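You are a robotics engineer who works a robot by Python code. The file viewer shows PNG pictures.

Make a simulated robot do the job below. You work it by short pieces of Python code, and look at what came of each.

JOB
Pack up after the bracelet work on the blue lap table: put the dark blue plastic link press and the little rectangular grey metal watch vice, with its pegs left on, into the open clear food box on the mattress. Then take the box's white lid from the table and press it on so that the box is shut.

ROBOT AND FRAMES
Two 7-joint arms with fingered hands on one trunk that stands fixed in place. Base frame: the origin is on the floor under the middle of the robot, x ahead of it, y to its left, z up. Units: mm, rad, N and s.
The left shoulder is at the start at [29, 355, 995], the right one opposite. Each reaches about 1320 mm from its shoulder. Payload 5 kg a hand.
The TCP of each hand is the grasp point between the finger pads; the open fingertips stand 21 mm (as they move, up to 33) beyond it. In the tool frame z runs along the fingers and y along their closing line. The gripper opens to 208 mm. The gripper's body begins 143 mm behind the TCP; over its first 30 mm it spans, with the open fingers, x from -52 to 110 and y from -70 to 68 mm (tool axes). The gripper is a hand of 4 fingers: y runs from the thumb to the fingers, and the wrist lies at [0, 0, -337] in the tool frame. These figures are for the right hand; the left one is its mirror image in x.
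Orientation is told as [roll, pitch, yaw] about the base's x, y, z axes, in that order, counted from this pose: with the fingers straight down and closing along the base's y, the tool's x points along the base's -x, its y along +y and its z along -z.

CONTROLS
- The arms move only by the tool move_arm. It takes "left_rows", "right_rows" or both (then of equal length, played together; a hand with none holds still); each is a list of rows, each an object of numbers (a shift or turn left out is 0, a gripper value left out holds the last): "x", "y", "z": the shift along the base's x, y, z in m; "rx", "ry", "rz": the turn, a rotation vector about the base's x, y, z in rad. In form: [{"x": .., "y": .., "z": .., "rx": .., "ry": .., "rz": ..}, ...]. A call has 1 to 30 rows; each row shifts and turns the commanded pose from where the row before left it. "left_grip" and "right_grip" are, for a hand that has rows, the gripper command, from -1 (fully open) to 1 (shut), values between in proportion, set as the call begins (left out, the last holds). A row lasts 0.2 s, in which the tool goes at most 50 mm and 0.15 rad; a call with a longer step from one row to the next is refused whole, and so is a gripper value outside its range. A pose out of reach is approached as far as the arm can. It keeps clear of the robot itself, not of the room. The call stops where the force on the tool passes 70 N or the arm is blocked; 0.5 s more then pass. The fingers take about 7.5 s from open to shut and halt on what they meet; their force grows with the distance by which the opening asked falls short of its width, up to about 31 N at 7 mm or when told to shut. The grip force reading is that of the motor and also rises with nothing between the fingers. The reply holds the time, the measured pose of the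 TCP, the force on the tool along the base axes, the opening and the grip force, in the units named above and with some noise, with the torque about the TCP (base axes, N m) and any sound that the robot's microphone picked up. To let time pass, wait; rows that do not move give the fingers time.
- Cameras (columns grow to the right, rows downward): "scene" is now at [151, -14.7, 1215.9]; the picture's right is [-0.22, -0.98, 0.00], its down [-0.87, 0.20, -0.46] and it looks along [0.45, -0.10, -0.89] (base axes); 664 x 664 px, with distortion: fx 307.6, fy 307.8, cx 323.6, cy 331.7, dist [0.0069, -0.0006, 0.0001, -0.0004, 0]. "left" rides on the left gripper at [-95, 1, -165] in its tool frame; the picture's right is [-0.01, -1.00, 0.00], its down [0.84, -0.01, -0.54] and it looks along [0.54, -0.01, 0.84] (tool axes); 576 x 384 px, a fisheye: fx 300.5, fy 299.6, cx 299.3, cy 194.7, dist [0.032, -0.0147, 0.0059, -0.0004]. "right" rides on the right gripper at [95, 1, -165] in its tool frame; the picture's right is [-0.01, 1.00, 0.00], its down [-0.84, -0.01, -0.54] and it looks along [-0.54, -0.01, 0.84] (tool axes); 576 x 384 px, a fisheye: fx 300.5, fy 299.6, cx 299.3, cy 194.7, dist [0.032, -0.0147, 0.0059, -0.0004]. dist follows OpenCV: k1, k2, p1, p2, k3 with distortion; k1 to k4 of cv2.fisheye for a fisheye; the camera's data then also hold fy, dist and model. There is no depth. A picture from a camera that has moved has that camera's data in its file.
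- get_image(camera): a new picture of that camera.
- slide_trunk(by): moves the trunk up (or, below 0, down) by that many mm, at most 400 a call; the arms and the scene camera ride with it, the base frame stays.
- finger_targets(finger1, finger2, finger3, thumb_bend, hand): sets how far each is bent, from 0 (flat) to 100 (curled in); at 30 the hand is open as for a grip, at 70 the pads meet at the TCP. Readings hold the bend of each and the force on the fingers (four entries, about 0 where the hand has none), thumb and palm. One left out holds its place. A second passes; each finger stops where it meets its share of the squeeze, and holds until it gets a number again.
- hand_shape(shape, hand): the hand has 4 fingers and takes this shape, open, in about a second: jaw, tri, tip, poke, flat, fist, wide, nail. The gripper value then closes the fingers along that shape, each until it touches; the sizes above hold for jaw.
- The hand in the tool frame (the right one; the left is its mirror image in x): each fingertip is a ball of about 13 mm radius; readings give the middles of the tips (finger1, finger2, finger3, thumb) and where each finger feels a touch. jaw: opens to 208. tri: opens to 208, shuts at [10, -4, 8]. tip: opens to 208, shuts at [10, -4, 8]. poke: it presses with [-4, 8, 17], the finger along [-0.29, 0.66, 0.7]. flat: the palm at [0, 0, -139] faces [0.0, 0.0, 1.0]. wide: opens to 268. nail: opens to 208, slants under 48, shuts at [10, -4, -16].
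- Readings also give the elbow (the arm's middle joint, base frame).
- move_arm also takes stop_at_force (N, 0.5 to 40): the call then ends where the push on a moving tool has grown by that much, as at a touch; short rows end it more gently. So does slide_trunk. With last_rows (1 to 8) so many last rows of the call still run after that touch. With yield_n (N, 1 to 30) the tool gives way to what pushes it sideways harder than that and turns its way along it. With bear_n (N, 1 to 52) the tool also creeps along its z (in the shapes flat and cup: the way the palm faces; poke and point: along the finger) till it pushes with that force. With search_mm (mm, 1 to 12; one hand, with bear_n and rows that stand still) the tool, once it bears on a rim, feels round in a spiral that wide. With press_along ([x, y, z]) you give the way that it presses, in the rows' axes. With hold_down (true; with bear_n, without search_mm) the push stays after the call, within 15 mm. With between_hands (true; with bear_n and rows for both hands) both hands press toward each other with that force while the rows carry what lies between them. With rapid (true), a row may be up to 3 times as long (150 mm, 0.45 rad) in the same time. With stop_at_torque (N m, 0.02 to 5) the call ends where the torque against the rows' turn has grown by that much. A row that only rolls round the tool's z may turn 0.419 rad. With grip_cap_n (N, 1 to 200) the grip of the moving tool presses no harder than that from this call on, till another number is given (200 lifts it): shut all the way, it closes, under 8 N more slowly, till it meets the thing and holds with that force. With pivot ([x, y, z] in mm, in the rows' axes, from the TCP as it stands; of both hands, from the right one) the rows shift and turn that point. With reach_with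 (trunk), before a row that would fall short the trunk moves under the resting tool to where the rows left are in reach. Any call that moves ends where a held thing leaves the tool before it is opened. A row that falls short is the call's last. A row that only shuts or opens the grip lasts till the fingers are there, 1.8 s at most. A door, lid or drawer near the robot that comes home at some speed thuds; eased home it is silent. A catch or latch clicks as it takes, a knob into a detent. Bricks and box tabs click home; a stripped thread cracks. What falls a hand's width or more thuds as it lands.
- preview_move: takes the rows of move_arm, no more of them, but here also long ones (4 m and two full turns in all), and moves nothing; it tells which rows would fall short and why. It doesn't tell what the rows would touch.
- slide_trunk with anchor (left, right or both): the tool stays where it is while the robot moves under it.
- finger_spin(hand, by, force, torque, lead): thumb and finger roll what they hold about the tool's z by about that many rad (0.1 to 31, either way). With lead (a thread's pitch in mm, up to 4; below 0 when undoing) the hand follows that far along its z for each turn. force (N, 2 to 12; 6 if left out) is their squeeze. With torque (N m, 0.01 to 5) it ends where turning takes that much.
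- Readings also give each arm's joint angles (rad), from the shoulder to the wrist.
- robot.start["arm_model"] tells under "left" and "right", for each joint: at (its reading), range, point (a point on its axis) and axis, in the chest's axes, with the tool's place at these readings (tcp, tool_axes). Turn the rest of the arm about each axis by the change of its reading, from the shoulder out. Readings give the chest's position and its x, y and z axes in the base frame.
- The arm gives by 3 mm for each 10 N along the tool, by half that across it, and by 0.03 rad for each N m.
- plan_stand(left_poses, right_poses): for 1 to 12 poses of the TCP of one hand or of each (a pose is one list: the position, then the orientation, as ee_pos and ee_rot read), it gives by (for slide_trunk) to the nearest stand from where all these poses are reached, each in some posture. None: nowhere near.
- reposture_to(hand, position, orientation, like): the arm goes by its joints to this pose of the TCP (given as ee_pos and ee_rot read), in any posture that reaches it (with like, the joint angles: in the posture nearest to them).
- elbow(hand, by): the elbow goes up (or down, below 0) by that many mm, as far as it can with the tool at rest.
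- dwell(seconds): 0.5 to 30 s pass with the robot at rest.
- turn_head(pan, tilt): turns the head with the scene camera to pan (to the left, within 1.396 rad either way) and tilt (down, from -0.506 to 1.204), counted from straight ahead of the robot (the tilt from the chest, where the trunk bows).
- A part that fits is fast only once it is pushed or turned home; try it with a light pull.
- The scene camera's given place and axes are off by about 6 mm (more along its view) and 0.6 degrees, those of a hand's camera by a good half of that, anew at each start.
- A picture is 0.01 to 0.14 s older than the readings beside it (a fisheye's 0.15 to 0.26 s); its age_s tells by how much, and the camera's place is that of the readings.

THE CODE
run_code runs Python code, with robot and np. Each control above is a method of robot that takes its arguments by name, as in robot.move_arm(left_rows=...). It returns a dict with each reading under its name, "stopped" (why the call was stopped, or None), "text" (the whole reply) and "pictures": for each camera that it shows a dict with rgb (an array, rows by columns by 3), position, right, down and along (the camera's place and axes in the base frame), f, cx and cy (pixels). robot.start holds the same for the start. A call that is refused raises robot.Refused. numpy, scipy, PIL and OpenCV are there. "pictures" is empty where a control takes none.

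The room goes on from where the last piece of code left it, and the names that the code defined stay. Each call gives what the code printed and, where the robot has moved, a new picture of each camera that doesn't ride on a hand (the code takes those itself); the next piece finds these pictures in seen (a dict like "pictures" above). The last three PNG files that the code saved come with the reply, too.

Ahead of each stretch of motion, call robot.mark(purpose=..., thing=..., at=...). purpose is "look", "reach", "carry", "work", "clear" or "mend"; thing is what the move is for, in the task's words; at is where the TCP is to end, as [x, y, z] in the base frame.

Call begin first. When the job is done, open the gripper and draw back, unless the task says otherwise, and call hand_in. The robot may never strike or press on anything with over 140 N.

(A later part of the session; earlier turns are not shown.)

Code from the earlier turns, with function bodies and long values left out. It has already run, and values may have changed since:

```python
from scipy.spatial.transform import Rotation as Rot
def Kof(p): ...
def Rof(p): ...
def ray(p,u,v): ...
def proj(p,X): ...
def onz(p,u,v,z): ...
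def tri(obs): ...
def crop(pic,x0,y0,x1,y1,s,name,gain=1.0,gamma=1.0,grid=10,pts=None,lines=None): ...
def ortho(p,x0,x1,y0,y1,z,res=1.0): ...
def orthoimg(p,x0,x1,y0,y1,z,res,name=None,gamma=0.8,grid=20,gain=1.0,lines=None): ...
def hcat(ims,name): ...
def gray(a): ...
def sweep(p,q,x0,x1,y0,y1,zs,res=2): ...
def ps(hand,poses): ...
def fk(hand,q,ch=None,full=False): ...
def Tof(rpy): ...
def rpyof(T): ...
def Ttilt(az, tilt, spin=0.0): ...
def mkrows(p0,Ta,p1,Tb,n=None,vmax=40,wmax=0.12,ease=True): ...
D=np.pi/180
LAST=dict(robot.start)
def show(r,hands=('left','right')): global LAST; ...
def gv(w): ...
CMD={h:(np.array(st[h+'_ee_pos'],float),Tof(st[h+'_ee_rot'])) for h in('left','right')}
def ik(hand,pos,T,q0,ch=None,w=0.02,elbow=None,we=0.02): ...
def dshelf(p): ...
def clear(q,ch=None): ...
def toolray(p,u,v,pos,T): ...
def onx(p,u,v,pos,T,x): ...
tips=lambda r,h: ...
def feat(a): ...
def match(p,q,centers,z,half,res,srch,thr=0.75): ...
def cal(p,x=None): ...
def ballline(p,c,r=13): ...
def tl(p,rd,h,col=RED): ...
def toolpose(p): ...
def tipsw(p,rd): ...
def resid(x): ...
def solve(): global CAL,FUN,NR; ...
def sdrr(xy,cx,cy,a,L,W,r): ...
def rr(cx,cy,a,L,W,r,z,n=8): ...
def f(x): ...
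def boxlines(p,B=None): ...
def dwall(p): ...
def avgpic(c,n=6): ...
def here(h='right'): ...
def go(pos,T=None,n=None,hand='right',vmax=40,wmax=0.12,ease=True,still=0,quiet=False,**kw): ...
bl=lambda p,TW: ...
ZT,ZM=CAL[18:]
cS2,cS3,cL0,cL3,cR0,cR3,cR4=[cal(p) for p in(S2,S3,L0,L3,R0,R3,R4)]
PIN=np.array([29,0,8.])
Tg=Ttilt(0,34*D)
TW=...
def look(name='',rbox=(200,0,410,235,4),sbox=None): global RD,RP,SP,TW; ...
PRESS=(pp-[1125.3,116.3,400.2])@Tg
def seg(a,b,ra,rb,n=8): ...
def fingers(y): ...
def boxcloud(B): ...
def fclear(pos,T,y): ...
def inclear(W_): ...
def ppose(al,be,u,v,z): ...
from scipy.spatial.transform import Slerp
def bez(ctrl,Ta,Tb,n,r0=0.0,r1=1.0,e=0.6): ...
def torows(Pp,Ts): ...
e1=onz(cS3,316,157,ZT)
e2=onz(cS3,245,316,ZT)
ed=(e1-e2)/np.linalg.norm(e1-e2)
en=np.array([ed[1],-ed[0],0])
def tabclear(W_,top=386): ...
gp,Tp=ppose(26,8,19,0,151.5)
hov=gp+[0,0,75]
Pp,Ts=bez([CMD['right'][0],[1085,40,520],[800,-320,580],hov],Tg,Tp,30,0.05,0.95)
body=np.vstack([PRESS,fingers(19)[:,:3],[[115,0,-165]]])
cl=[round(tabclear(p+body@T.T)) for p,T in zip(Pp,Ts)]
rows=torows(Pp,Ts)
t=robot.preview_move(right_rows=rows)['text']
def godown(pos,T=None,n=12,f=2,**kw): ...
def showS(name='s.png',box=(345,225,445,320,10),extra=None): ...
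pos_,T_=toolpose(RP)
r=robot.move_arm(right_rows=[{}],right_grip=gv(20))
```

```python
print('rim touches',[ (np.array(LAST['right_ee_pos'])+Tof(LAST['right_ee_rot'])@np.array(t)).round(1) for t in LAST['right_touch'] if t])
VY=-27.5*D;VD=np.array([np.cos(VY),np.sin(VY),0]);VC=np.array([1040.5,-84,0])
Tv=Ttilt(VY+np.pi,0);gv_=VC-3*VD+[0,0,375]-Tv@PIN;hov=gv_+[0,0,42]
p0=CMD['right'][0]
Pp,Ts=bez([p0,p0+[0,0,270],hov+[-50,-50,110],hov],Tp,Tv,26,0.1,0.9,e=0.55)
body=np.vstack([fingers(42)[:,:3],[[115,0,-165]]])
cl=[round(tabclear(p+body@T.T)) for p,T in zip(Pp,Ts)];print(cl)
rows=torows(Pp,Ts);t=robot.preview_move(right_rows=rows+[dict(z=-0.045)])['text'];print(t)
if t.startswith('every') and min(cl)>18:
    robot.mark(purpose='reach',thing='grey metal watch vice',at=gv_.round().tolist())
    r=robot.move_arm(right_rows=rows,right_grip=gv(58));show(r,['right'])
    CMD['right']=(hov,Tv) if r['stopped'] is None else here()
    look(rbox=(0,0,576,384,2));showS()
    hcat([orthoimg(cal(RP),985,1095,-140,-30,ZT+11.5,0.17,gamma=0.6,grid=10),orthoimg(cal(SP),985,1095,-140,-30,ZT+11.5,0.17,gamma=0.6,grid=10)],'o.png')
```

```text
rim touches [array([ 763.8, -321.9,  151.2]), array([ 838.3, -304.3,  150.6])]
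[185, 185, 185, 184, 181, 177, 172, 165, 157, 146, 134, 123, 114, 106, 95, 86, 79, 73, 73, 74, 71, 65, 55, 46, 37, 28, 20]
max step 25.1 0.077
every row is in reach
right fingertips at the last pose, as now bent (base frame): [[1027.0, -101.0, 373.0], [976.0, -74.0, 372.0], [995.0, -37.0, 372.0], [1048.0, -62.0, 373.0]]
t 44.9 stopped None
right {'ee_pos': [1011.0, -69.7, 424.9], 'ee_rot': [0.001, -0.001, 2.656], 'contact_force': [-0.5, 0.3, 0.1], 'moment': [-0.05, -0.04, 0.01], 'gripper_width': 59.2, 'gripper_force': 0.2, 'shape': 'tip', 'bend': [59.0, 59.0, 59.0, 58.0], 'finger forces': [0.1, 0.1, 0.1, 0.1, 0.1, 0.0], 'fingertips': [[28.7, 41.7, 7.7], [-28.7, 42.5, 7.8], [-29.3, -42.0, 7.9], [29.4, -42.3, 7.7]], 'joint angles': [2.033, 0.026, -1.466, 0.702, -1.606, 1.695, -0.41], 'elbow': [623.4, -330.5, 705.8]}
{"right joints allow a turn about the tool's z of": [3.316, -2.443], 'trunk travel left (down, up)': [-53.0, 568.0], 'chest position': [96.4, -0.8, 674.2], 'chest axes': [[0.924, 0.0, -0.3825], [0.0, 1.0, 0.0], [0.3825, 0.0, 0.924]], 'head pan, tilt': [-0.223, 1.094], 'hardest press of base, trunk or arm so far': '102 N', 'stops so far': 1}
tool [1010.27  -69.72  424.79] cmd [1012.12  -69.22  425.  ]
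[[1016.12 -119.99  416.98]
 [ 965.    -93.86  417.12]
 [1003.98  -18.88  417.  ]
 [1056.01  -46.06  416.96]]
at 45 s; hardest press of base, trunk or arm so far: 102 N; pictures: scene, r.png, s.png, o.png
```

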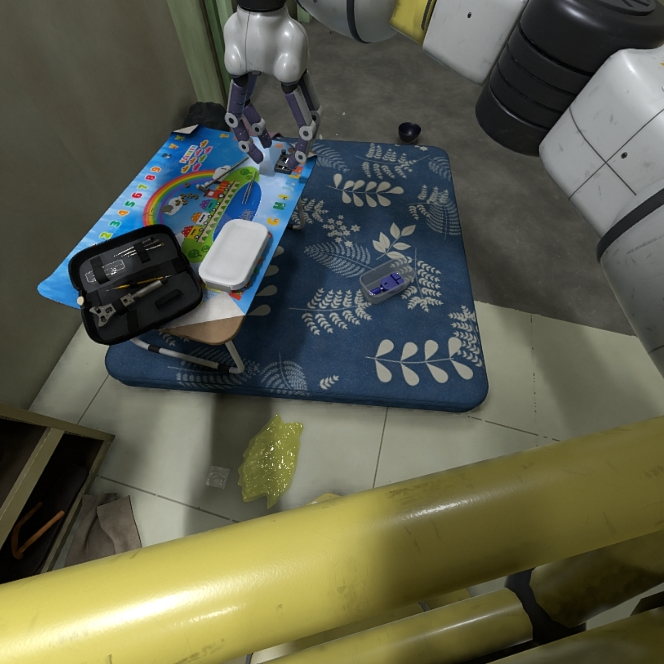

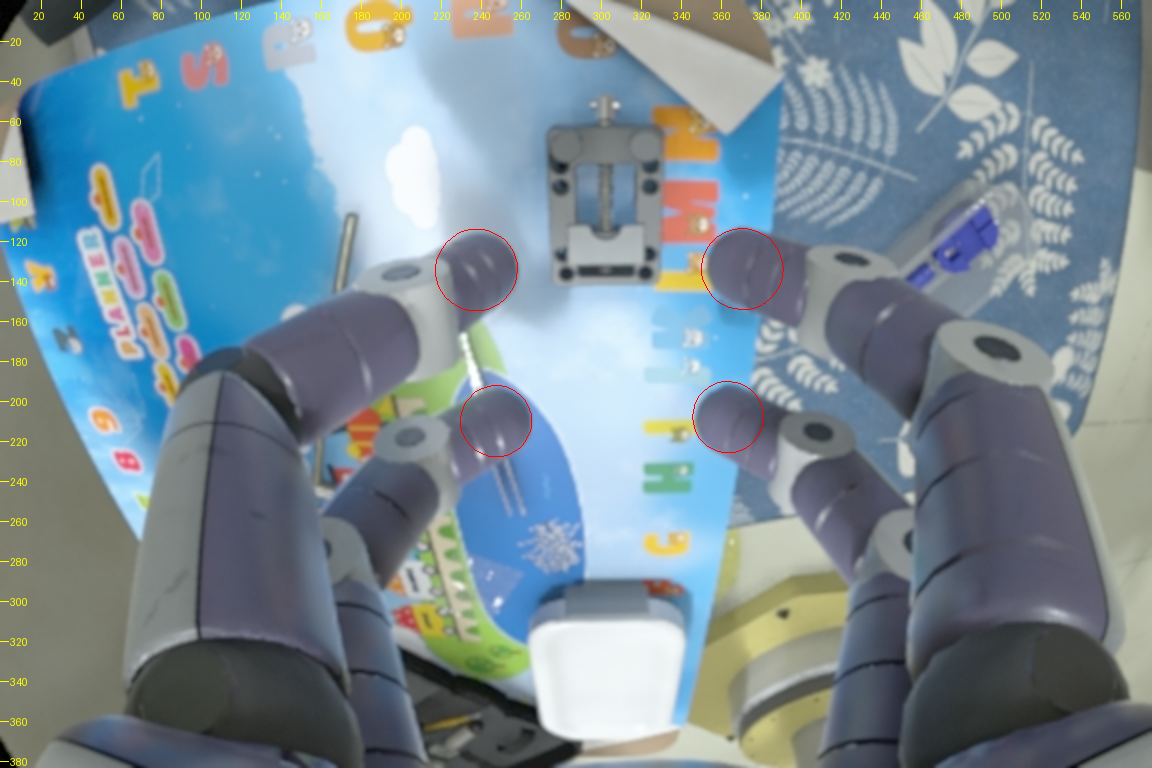

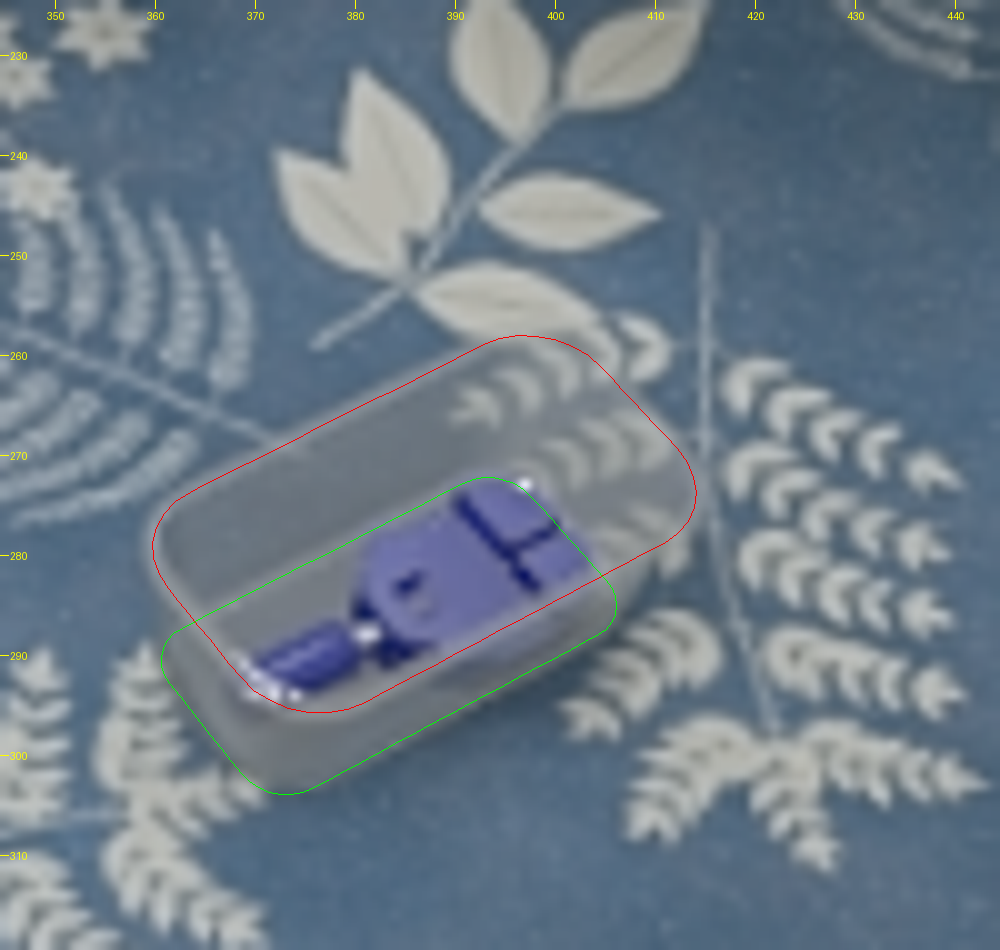

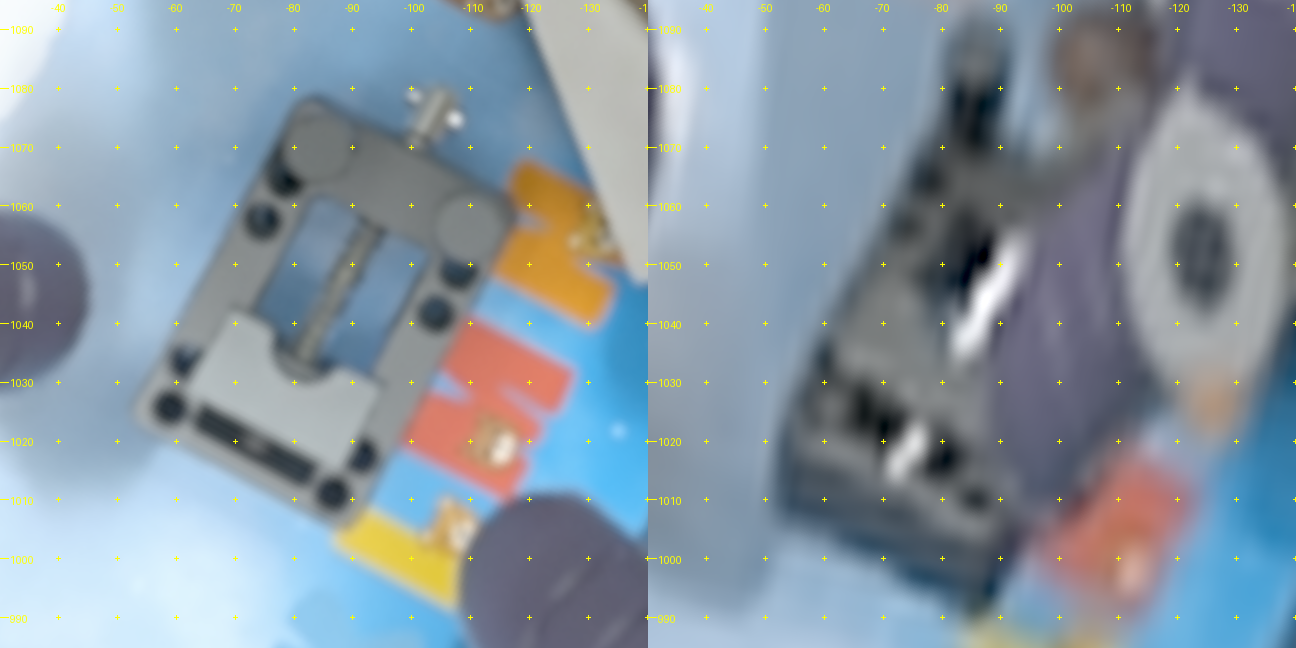

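```python
R7=RP;S7=SP
VC=np.array([1042.5,-85.3,0])
gv_=VC-1*VD+[0,0,370]-Tv@PIN
r=godown(gv_,n=11,f=3)
look(rbox=(200,40,410,235,4),sbox=(235,120,325,200,10))
```

```text
t 47.7 stopped stopped in row 11 (right hand): the force on the tool changed by as much as was asked; the commanded pose now lies on the row's line, as far along as the tool got
right {'ee_pos': [1014.0, -70.2, 384.4], 'ee_rot': [0.0, 0.001, 2.656], 'contact_force': [0.0, -0.4, -0.3], 'moment': [0.0, 0.02, -0.01], 'gripper_width': 59.5, 'gripper_force': 0.1, 'shape': 'tip', 'bend': [59.0, 59.0, 59.0, 58.0], 'finger forces': [0.1, 0.1, 0.1, 0.0, 0.1, 0.1], 'fingertips': [[28.7, 41.7, 7.7], [-28.7, 42.5, 7.8], [-29.3, -42.0, 7.9], [29.4, -42.3, 7.7]], 'joint angles': [1.991, 0.033, -1.48, 0.712, -1.623, 1.651, -0.408], 'elbow': [627.0, -334.2, 683.1]}
{"right joints allow a turn about the tool's z of": [3.316, -2.443], 'trunk travel left (down, up)': [-53.0, 568.0], 'chest position': [96.3, -0.8, 674.1], 'chest axes': [[0.9239, 0.0, -0.3826], [0.0, 1.0, 0.0], [0.3826, 0.0, 0.9239]], 'head pan, tilt': [-0.223, 1.094], 'hardest press of base, trunk or arm so far': '102 N', 'stops so far': 1, 'stopped in row 11 (right hand)': "the force on the tool changed by as much as was asked; the commanded pose now lies on the row's line, as far along as the tool got"}
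tool [1013.82  -71.01  383.26] cmd [1015.36  -71.14  384.55]
[[1019.77 -121.28  375.53]
 [ 968.61  -95.24  375.53]
 [1007.46  -20.19  375.38]
 [1059.54  -47.28  375.48]]
at 48 s; hardest press of base, trunk or arm so far: 102 N; pictures: scene, r.png, s.png
```

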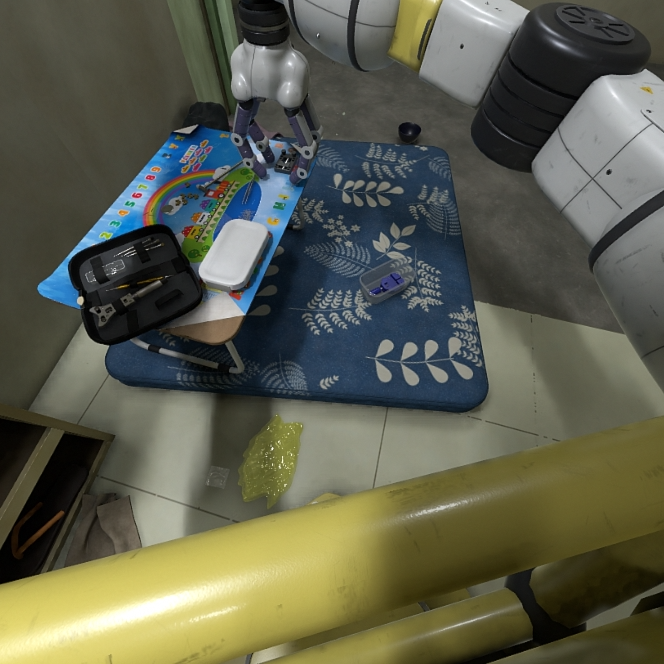

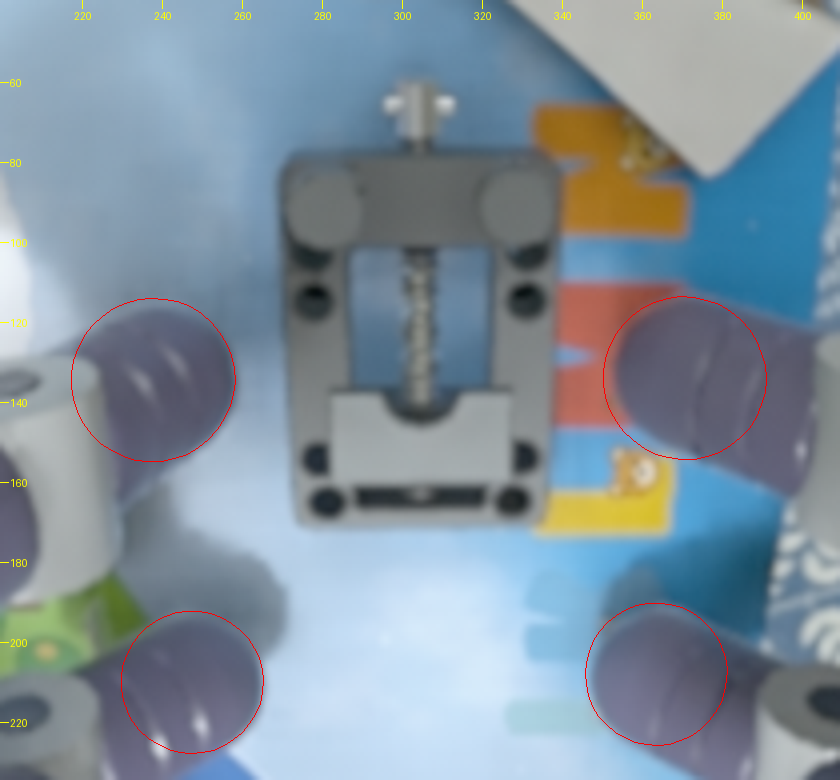

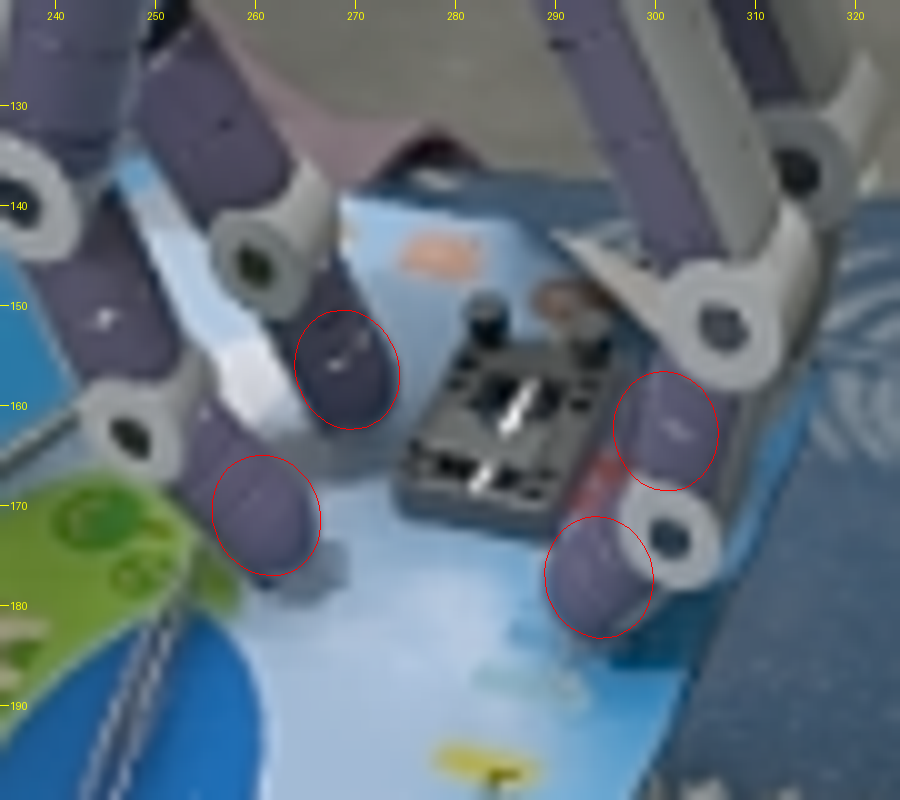

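```python
r=robot.move_arm(right_rows=[dict(z=-0.001)]+[{}]*7,right_grip=gv(30),grip_cap_n=24);show(r,['right'])
CMD['right']=(CMD['right'][0]+[0,0,-1],Tv)
look(rbox=(200,40,410,235,4),sbox=(235,120,325,200,10))
```

```text
t 49.8 stopped None
right {'ee_pos': [1014.7, -69.8, 388.6], 'ee_rot': [-0.007, 0.014, 2.656], 'contact_force': [-0.4, -1.1, 13.7], 'mean force': [0.15, -0.52, 8.73], 'moment': [-0.13, -0.42, -0.03], 'gripper_width': 30.8, 'gripper_force': 4.1, 'shape': 'tip', 'bend': [67.0, 66.0, 66.0, 64.0], 'finger forces': [5.2, 0.1, 0.0, 0.0, 11.2, 0.0], 'fingertips': [[28.6, 21.8, 5.6], [-29.3, 23.8, 6.8], [-29.5, -23.6, 7.5], [29.3, -22.6, 4.8]], 'touch': [[29.3, 19.6, 17.0], None, None, [29.9, -22.8, 18.6]], 'joint angles': [1.995, 0.044, -1.48, 0.737, -1.628, 1.644, -0.394], 'elbow': [625.4, -338.9, 688.3]}
{"right joints allow a turn about the tool's z of": [3.316, -2.443], 'trunk travel left (down, up)': [-53.0, 568.0], 'chest position': [95.9, -0.8, 674.3], 'chest axes': [[0.9243, 0.0, -0.3817], [0.0, 1.0, 0.0], [0.3817, 0.0, 0.9243]], 'head pan, tilt': [-0.223, 1.094], 'hardest press of base, trunk or arm so far': '102 N', 'stops so far': 1}
tool [1013.76  -70.73  388.03] cmd [1015.36  -71.14  383.55]
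[[1028.89 -103.4   382.7 ]
 [ 976.82  -78.05  380.77]
 [ 998.85  -36.08  380.25]
 [1050.29  -64.49  383.68]]
at 50 s; hardest press of base, trunk or arm so far: 102 N; pictures: scene, r.png, s.png
```

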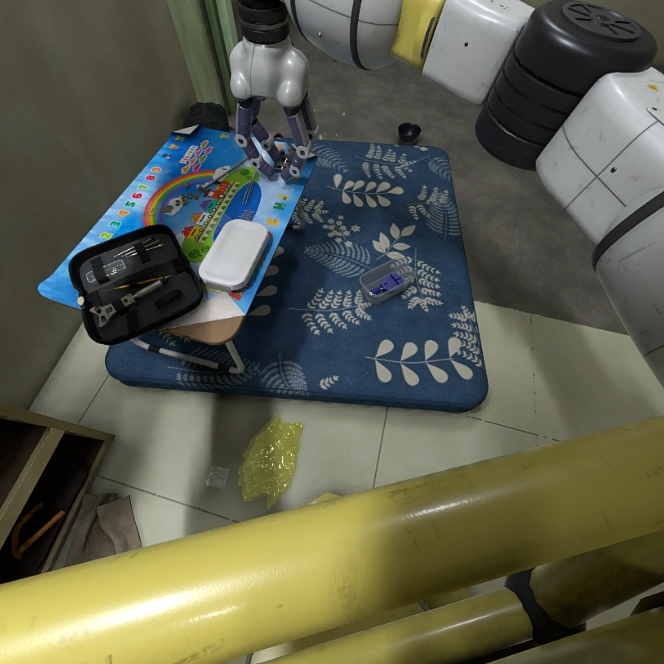

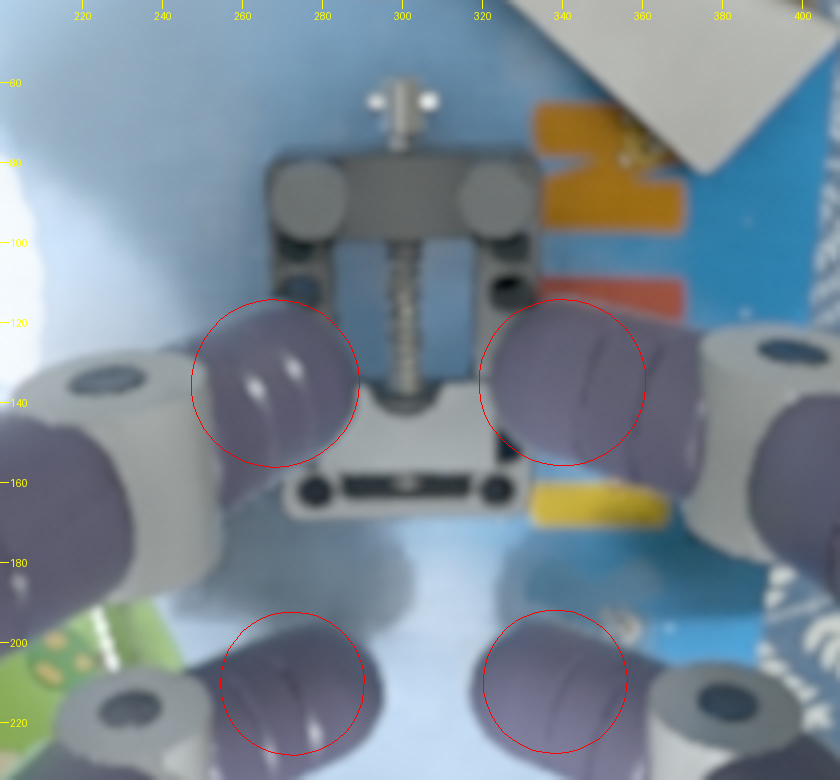

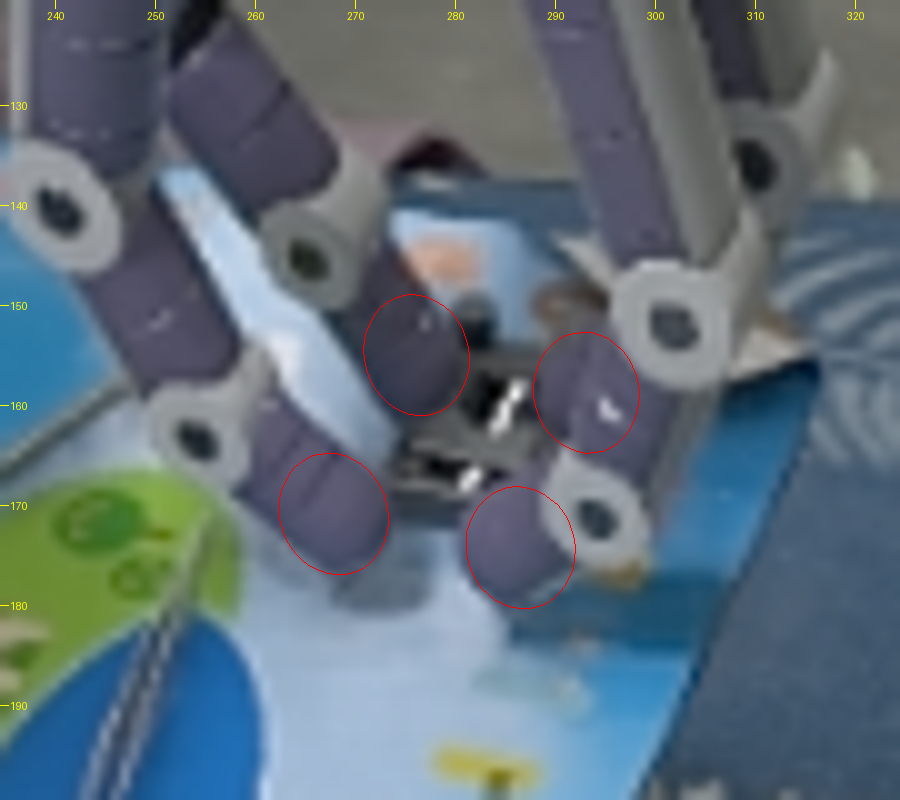

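```python
robot.mark(purpose='mend',thing='grey metal watch vice',at=(CMD['right'][0]+[0,0,32]).round().tolist())
r=go(CMD['right'][0]+[1,2,32],n=5,right_grip=gv(56))
r=robot.hand_shape(shape='nail',hand='right');show(r,['right'])
for k in range(5):
    r=robot.move_arm(right_rows=[{}],right_grip=gv(50));print(r['t'],r['right_gripper_width'],r['right_fingertips'],r['right_bend'])
    if r['right_gripper_width']<52.5: break
show(r,['right'])
look(rbox=(160,20,450,260,3.5),sbox=(225,100,335,200,9))
```

```text
t 51.3 stopped None
right {'ee_pos': [1015.7, -69.1, 414.1], 'ee_rot': [-0.001, 0.001, 2.656], 'contact_force': [-0.2, 0.1, -1.1], 'moment': [-0.03, 0.0, -0.03], 'gripper_width': 56.0, 'gripper_force': 0.1, 'shape': 'tip', 'bend': [59.0, 59.0, 59.0, 59.0], 'finger forces': [0.0, 0.0, 0.0, 0.0, 0.1, 0.0], 'fingertips': [[29.1, 41.1, 8.5], [-29.4, 41.2, 8.4], [-29.3, -40.9, 8.7], [29.1, -40.2, 8.2]], 'joint angles': [2.023, 0.019, -1.471, 0.684, -1.611, 1.679, -0.421], 'elbow': [626.3, -327.7, 698.0]}
{"right joints allow a turn about the tool's z of": [3.316, -2.443], 'trunk travel left (down, up)': [-53.0, 568.0], 'chest position': [96.5, -0.8, 674.1], 'chest axes': [[0.9238, 0.0, -0.3828], [0.0, 1.0, 0.0], [0.3828, 0.0, 0.9238]], 'head pan, tilt': [-0.223, 1.094], 'hardest press of base, trunk or arm so far': '102 N', 'stops so far': 1}
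t 52.2 stopped None
right {'ee_pos': [1015.8, -68.1, 415.2], 'ee_rot': [-0.003, 0.001, 2.656], 'contact_force': [0.8, 0.2, 0.9], 'moment': [0.03, -0.01, 0.03], 'gripper_width': 193.5, 'gripper_force': 0.0, 'shape': 'nail', 'bend': [30.0, 30.0, 30.0, 33.0], 'finger forces': [0.1, 0.0, 0.1, 0.1, 0.0, 0.0], 'fingertips': [[28.7, 115.3, 8.6], [-29.8, 115.9, 8.5], [-29.5, -116.3, 8.9], [28.9, -115.0, 8.4]], 'joint angles': [2.023, 0.021, -1.471, 0.686, -1.611, 1.681, -0.421], 'elbow': [621.6, -328.1, 703.6]}
{'trunk travel left (down, up)': [-53.0, 568.0], 'chest position': [96.4, -0.8, 674.2], 'chest axes': [[0.924, 0.0, -0.3825], [0.0, 1.0, 0.0], [0.3825, 0.0, 0.924]], 'head pan, tilt': [-0.223, 1.094], 'hardest press of base, trunk or arm so far': '102 N', 'stops so far': 1}
55.7 46.9 [[28.4, 37.6, -13.6], [-29.0, 37.5, -13.8], [-28.5, -37.6, -14.2], [30.3, -37.7, -13.2]] [65.0, 65.0, 65.0, 52.0]
t 55.7 stopped None
right {'ee_pos': [1015.7, -68.0, 414.8], 'ee_rot': [-0.001, 0.001, 2.656], 'contact_force': [-0.2, 0.5, 0.2], 'mean force': [0.09, -0.02, -0.01], 'moment': [0.01, -0.01, 0.03], 'gripper_width': 46.9, 'gripper_force': 0.0, 'shape': 'nail', 'bend': [65.0, 65.0, 65.0, 52.0], 'finger forces': [0.1, 0.0, 0.0, 0.0, 0.0, 0.0], 'fingertips': [[28.4, 37.6, -13.6], [-29.0, 37.5, -13.8], [-28.5, -37.6, -14.2], [30.3, -37.7, -13.2]], 'joint angles': [2.023, 0.021, -1.471, 0.686, -1.611, 1.681, -0.421], 'elbow': [621.8, -331.1, 700.7]}
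{"right joints allow a turn about the tool's z of": [3.316, -2.443], 'trunk travel left (down, up)': [-53.0, 568.0], 'chest position': [96.4, -0.8, 674.1], 'chest axes': [[0.9239, 0.0, -0.3826], [0.0, 1.0, 0.0], [0.3826, 0.0, 0.9239]], 'head pan, tilt': [-0.223, 1.094], 'hardest press of base, trunk or arm so far': '102 N', 'stops so far': 1}
tool [1014.56  -70.06  414.49] cmd [1016.36  -69.14  415.55]
[[1022.2  -116.6   427.96]
 [ 971.47  -89.75  428.39]
 [1006.93  -23.54  428.81]
 [1058.99  -50.87  427.57]]
at 56 s; hardest press of base, trunk or arm so far: 102 N; pictures: scene, r.png, s.png
```

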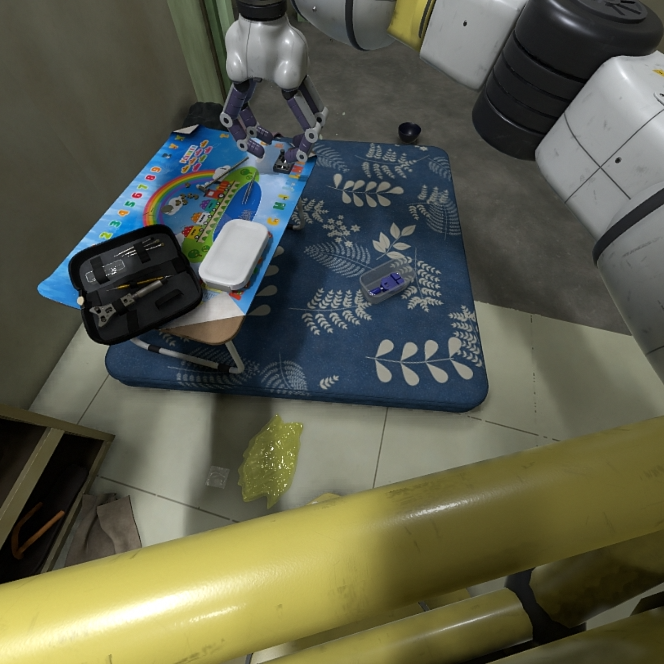

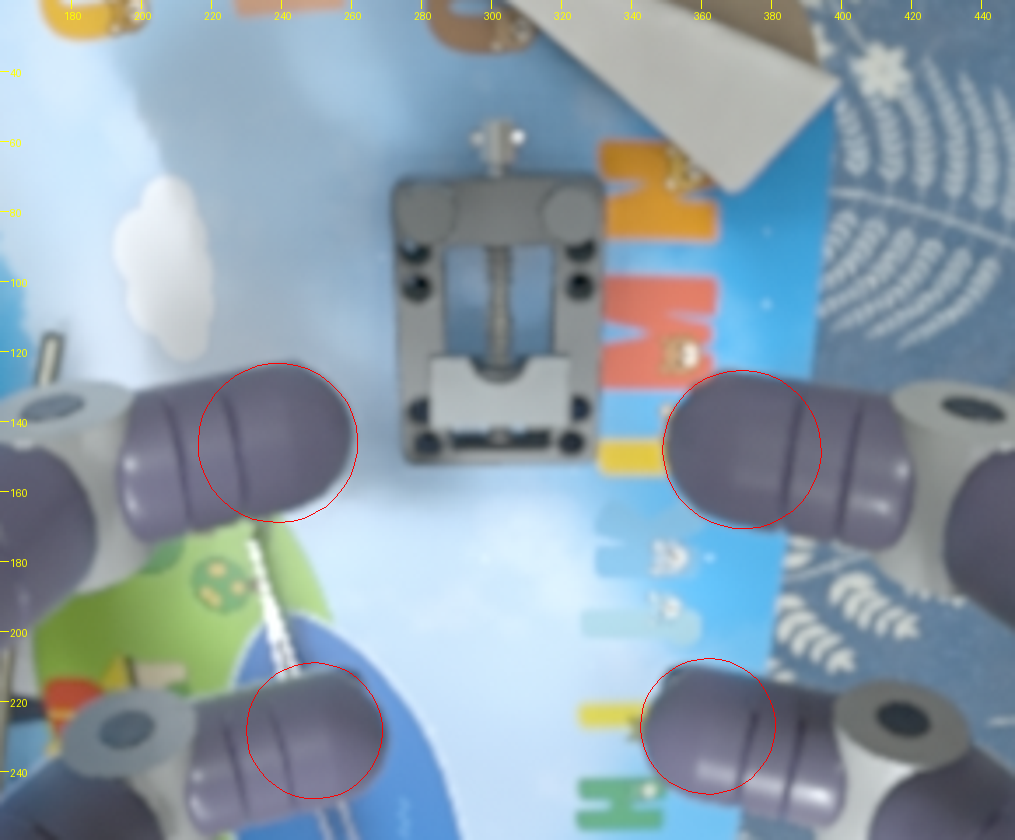

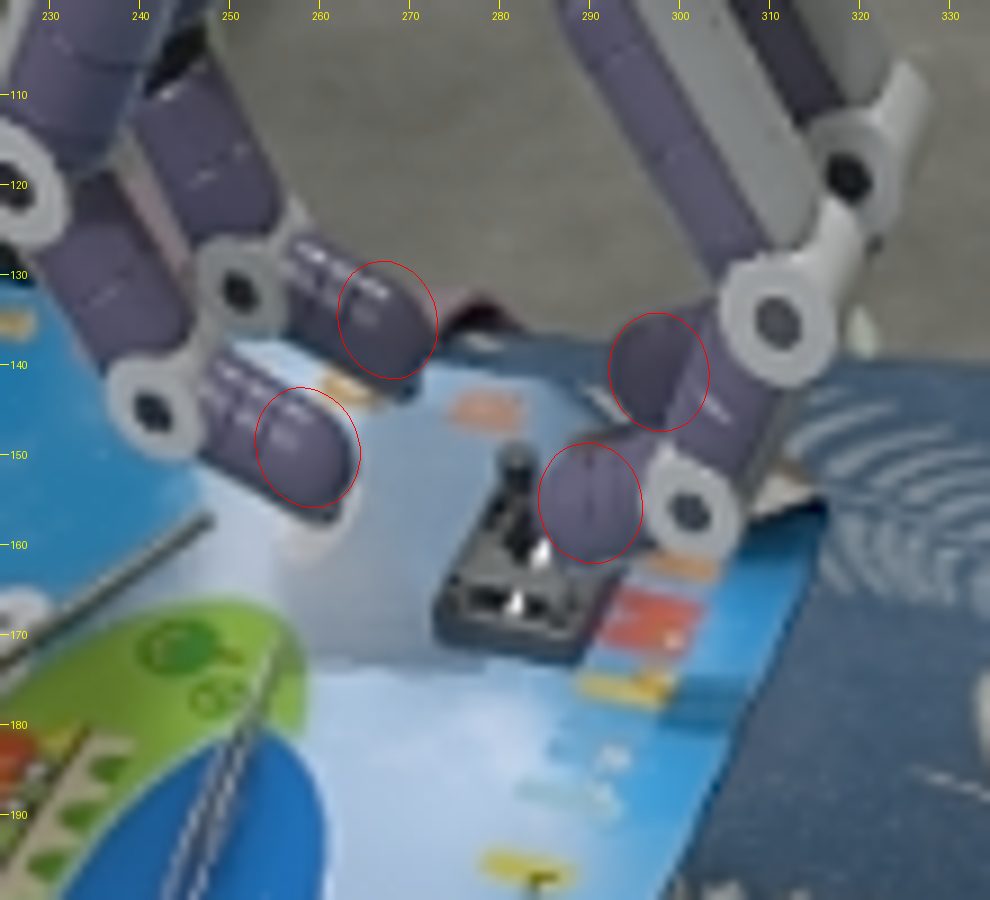

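```python
pos_,T_=toolpose(RP);cR=cal(RP)
def intool(p,uv,z):
    pos,T=toolpose(p);return T.T@(onz(cal(p),*uv,z)-pos)
E={k:intool(RP,uv,371) for k,uv in dict(L1=(271.3,76),L2=(274.2,145),R1=(332.8,76),R2=(329.8,145),far=(302,69.5),near=(302,151.8),screw=(302,54)).items()}
print(E)
print('dip',onx(cR,438,136.3,pos_,T_,42),onx(cR,174.5,135.7,pos_,T_,43))
yc=np.mean([E[k][1] for k in('L1','L2','R1','R2')]);xc=(E['far'][0]+E['near'][0])/2
print(xc,yc)
assert abs(yc)<4 and abs(xc-30)<5
tg=CMD['right'][0]+Tv@np.array([xc-30,yc,0]);tg[2]=355
mid=tg.copy();mid[2]=380
robot.mark(purpose='reach',thing='grey metal watch vice',at=[round(tg[0]),round(tg[1]),361])
rows=mkrows(*CMD['right'],mid,Tv,n=7,ease=False)+mkrows(mid,Tv,tg,Tv,n=7,ease=False)
r=robot.move_arm(right_rows=rows,stop_at_force=3);show(r,['right'])
CMD['right']=(np.r_[tg[:2],r['right_ee_pos'][2]],Tv)
look(rbox=(160,20,450,260,3.5),sbox=(235,120,325,200,10))
```

```text
{'L1': array([ 59.49, -22.52,  43.25]), 'L2': array([  6.24, -22.98,  43.47]), 'R1': array([58.98, 20.29, 43.24]), 'R2': array([ 5.68, 19.55, 43.46]), 'far': array([63.63, -1.12, 43.23]), 'near': array([ 0.11, -1.79, 43.49]), 'screw': array([74.6 , -1.  , 43.18])}
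dip [ 42.   70.7 -27.1] [ 43.  -70.2 -24.7]
31.86914104963286 -1.4158533116564307
t 58.9 stopped stopped in row 14 (right hand): the force on the tool changed by as much as was asked; the commanded pose now lies on the row's line, as far along as the tool got
right {'ee_pos': [1017.3, -68.1, 359.8], 'ee_rot': [-0.003, -0.001, 2.657], 'contact_force': [1.2, -0.1, 0.5], 'moment': [0.02, -0.01, -0.01], 'gripper_width': 48.1, 'gripper_force': 0.0, 'shape': 'nail', 'bend': [65.0, 65.0, 65.0, 52.0], 'finger forces': [0.1, 0.0, 0.2, 0.1, 0.0, 0.0], 'fingertips': [[29.2, 37.9, -14.7], [-28.6, 38.2, -14.6], [-28.6, -38.0, -13.9], [29.9, -37.5, -14.1]], 'joint angles': [1.969, 0.026, -1.489, 0.695, -1.628, 1.625, -0.417], 'elbow': [625.4, -329.9, 669.2]}
{"right joints allow a turn about the tool's z of": [3.316, -2.443], 'trunk travel left (down, up)': [-53.0, 568.0], 'chest position': [96.4, -0.8, 674.1], 'chest axes': [[0.9239, 0.0, -0.3826], [0.0, 1.0, 0.0], [0.3826, 0.0, 0.9239]], 'head pan, tilt': [-0.223, 1.094], 'hardest press of base, trunk or arm so far': '102 N', 'stops so far': 1, 'stopped in row 14 (right hand)': "the force on the tool changed by as much as was asked; the commanded pose now lies on the row's line, as far along as the tool got"}
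tool [1015.29  -68.82  361.33] cmd [1018.68  -68.74  359.8 ]
[[1023.42 -116.02  375.88]
 [ 972.19  -89.26  375.98]
 [1007.82  -21.9   375.39]
 [1059.29  -49.7   375.38]]
at 59 s; hardest press of base, trunk or arm so far: 102 N; pictures: scene, r.png, s.png
```

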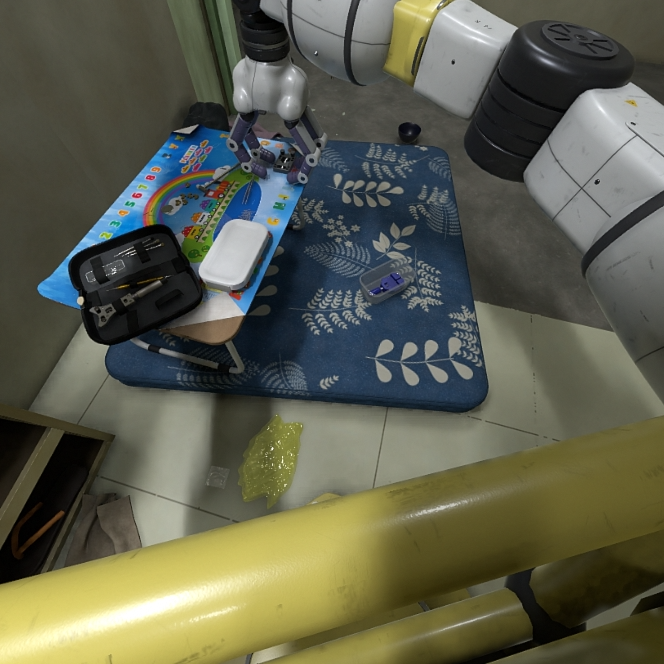

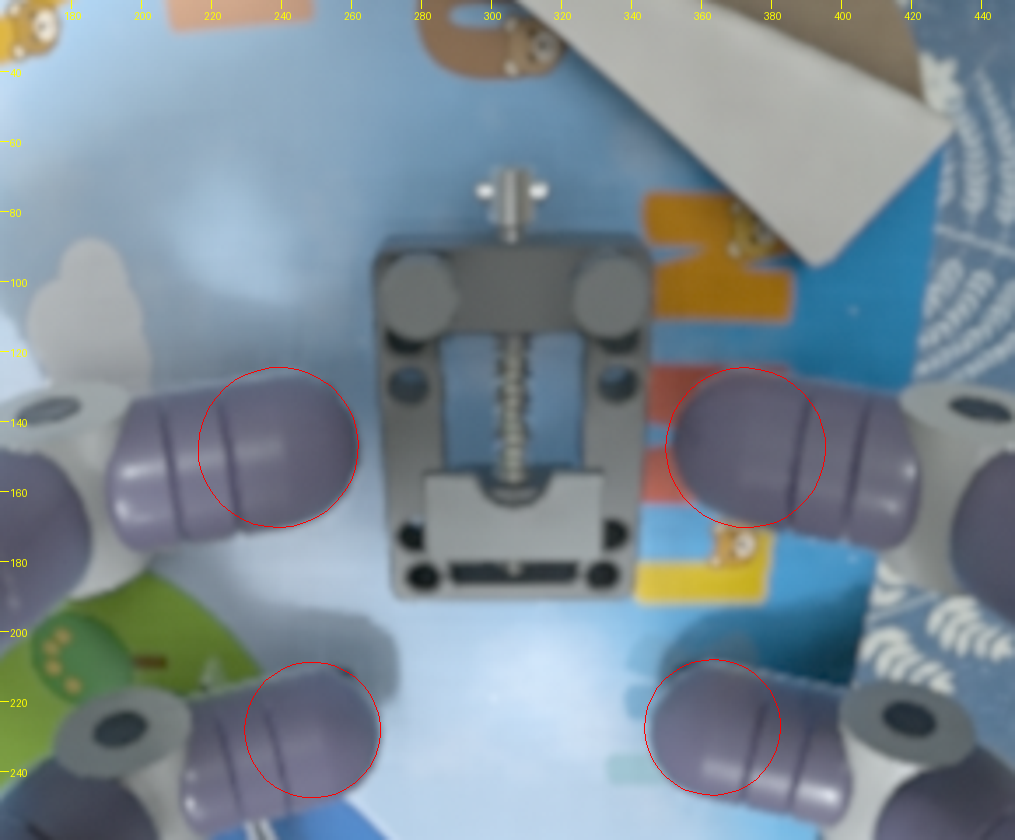

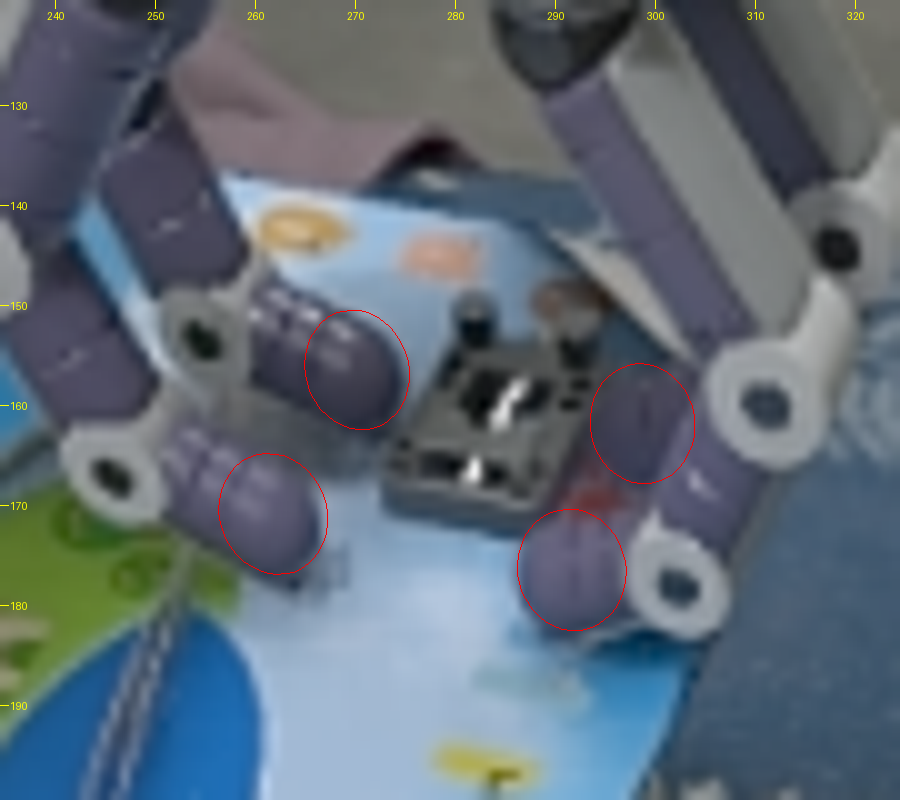

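```python
r=robot.move_arm(right_rows=[{}]*3,bear_n=3);show(r,['right'])
r=robot.move_arm(right_rows=[{}]*6,bear_n=3,right_grip=gv(32),grip_cap_n=8);show(r,['right'])
CMD['right']=(np.r_[tg[:2],r['right_ee_pos'][2]-1],Tv)
look(rbox=(160,20,450,260,3.5),sbox=(235,120,325,200,10))
```

```text
t 60.0 stopped None
right {'ee_pos': [1016.7, -69.2, 359.4], 'ee_rot': [-0.003, 0.0, 2.657], 'contact_force': [-0.8, -0.2, 3.3], 'mean force': [0.15, -0.31, 1.63], 'moment': [0.09, -0.03, -0.03], 'gripper_width': 48.1, 'gripper_force': 0.0, 'shape': 'nail', 'bend': [65.0, 65.0, 65.0, 52.0], 'finger forces': [1.5, 0.5, 2.3, 0.1, 0.1, 0.1], 'fingertips': [[29.2, 37.9, -14.7], [-28.6, 38.2, -14.6], [-28.6, -38.0, -13.9], [29.9, -37.5, -14.1]], 'touch': [[29.8, 31.8, 0.2], [-28.6, 30.8, -0.4], [-30.5, -58.7, -9.4], None], 'joint angles': [1.967, 0.026, -1.489, 0.696, -1.63, 1.625, -0.417], 'elbow': [628.9, -328.1, 674.6]}
{"right joints allow a turn about the tool's z of": [3.316, -2.443], 'trunk travel left (down, up)': [-53.0, 568.0], 'chest position': [96.2, -0.8, 674.3], 'chest axes': [[0.9241, -0.0001, -0.3822], [0.0001, 1.0, 0.0], [0.3822, 0.0, 0.9241]], 'head pan, tilt': [-0.223, 1.094], 'hardest press of base, trunk or arm so far': '102 N', 'stops so far': 1}
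t 62.7 stopped None
right {'ee_pos': [1017.5, -68.4, 357.2], 'ee_rot': [-0.002, 0.004, 2.658], 'contact_force': [-0.9, 0.1, 2.1], 'mean force': [-0.69, 0.37, 3.54], 'moment': [-0.03, -0.12, 0.01], 'gripper_width': 34.1, 'gripper_force': 7.9, 'shape': 'nail', 'bend': [68.0, 71.0, 71.0, 53.0], 'finger forces': [7.9, 0.1, 0.0, 0.0, 7.8, 0.1], 'fingertips': [[28.3, 31.8, -16.4], [-29.1, 24.2, -17.7], [-29.0, -24.1, -17.5], [30.2, -32.3, -15.7]], 'touch': [[28.6, 21.6, -13.4], None, None, [30.2, -20.9, -13.5]], 'joint angles': [1.965, 0.026, -1.491, 0.7, -1.632, 1.621, -0.414], 'elbow': [626.0, -327.5, 672.1]}
{"right joints allow a turn about the tool's z of": [3.316, -2.443], 'trunk travel left (down, up)': [-53.0, 568.0], 'chest position': [96.3, -0.8, 674.2], 'chest axes': [[0.924, 0.0, -0.3824], [0.0, 1.0, 0.0], [0.3824, 0.0, 0.924]], 'head pan, tilt': [-0.223, 1.094], 'hardest press of base, trunk or arm so far': '102 N', 'stops so far': 1}
tool [1016.2   -68.88  357.18] cmd [1018.68  -68.74  356.2 ]
[[1026.39 -110.23  373.53]
 [ 979.15  -76.74  374.83]
 [1001.77  -34.06  374.71]
 [1057.96  -54.41  372.94]]
at 63 s; hardest press of base, trunk or arm so far: 102 N; pictures: scene, r.png, s.png
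```

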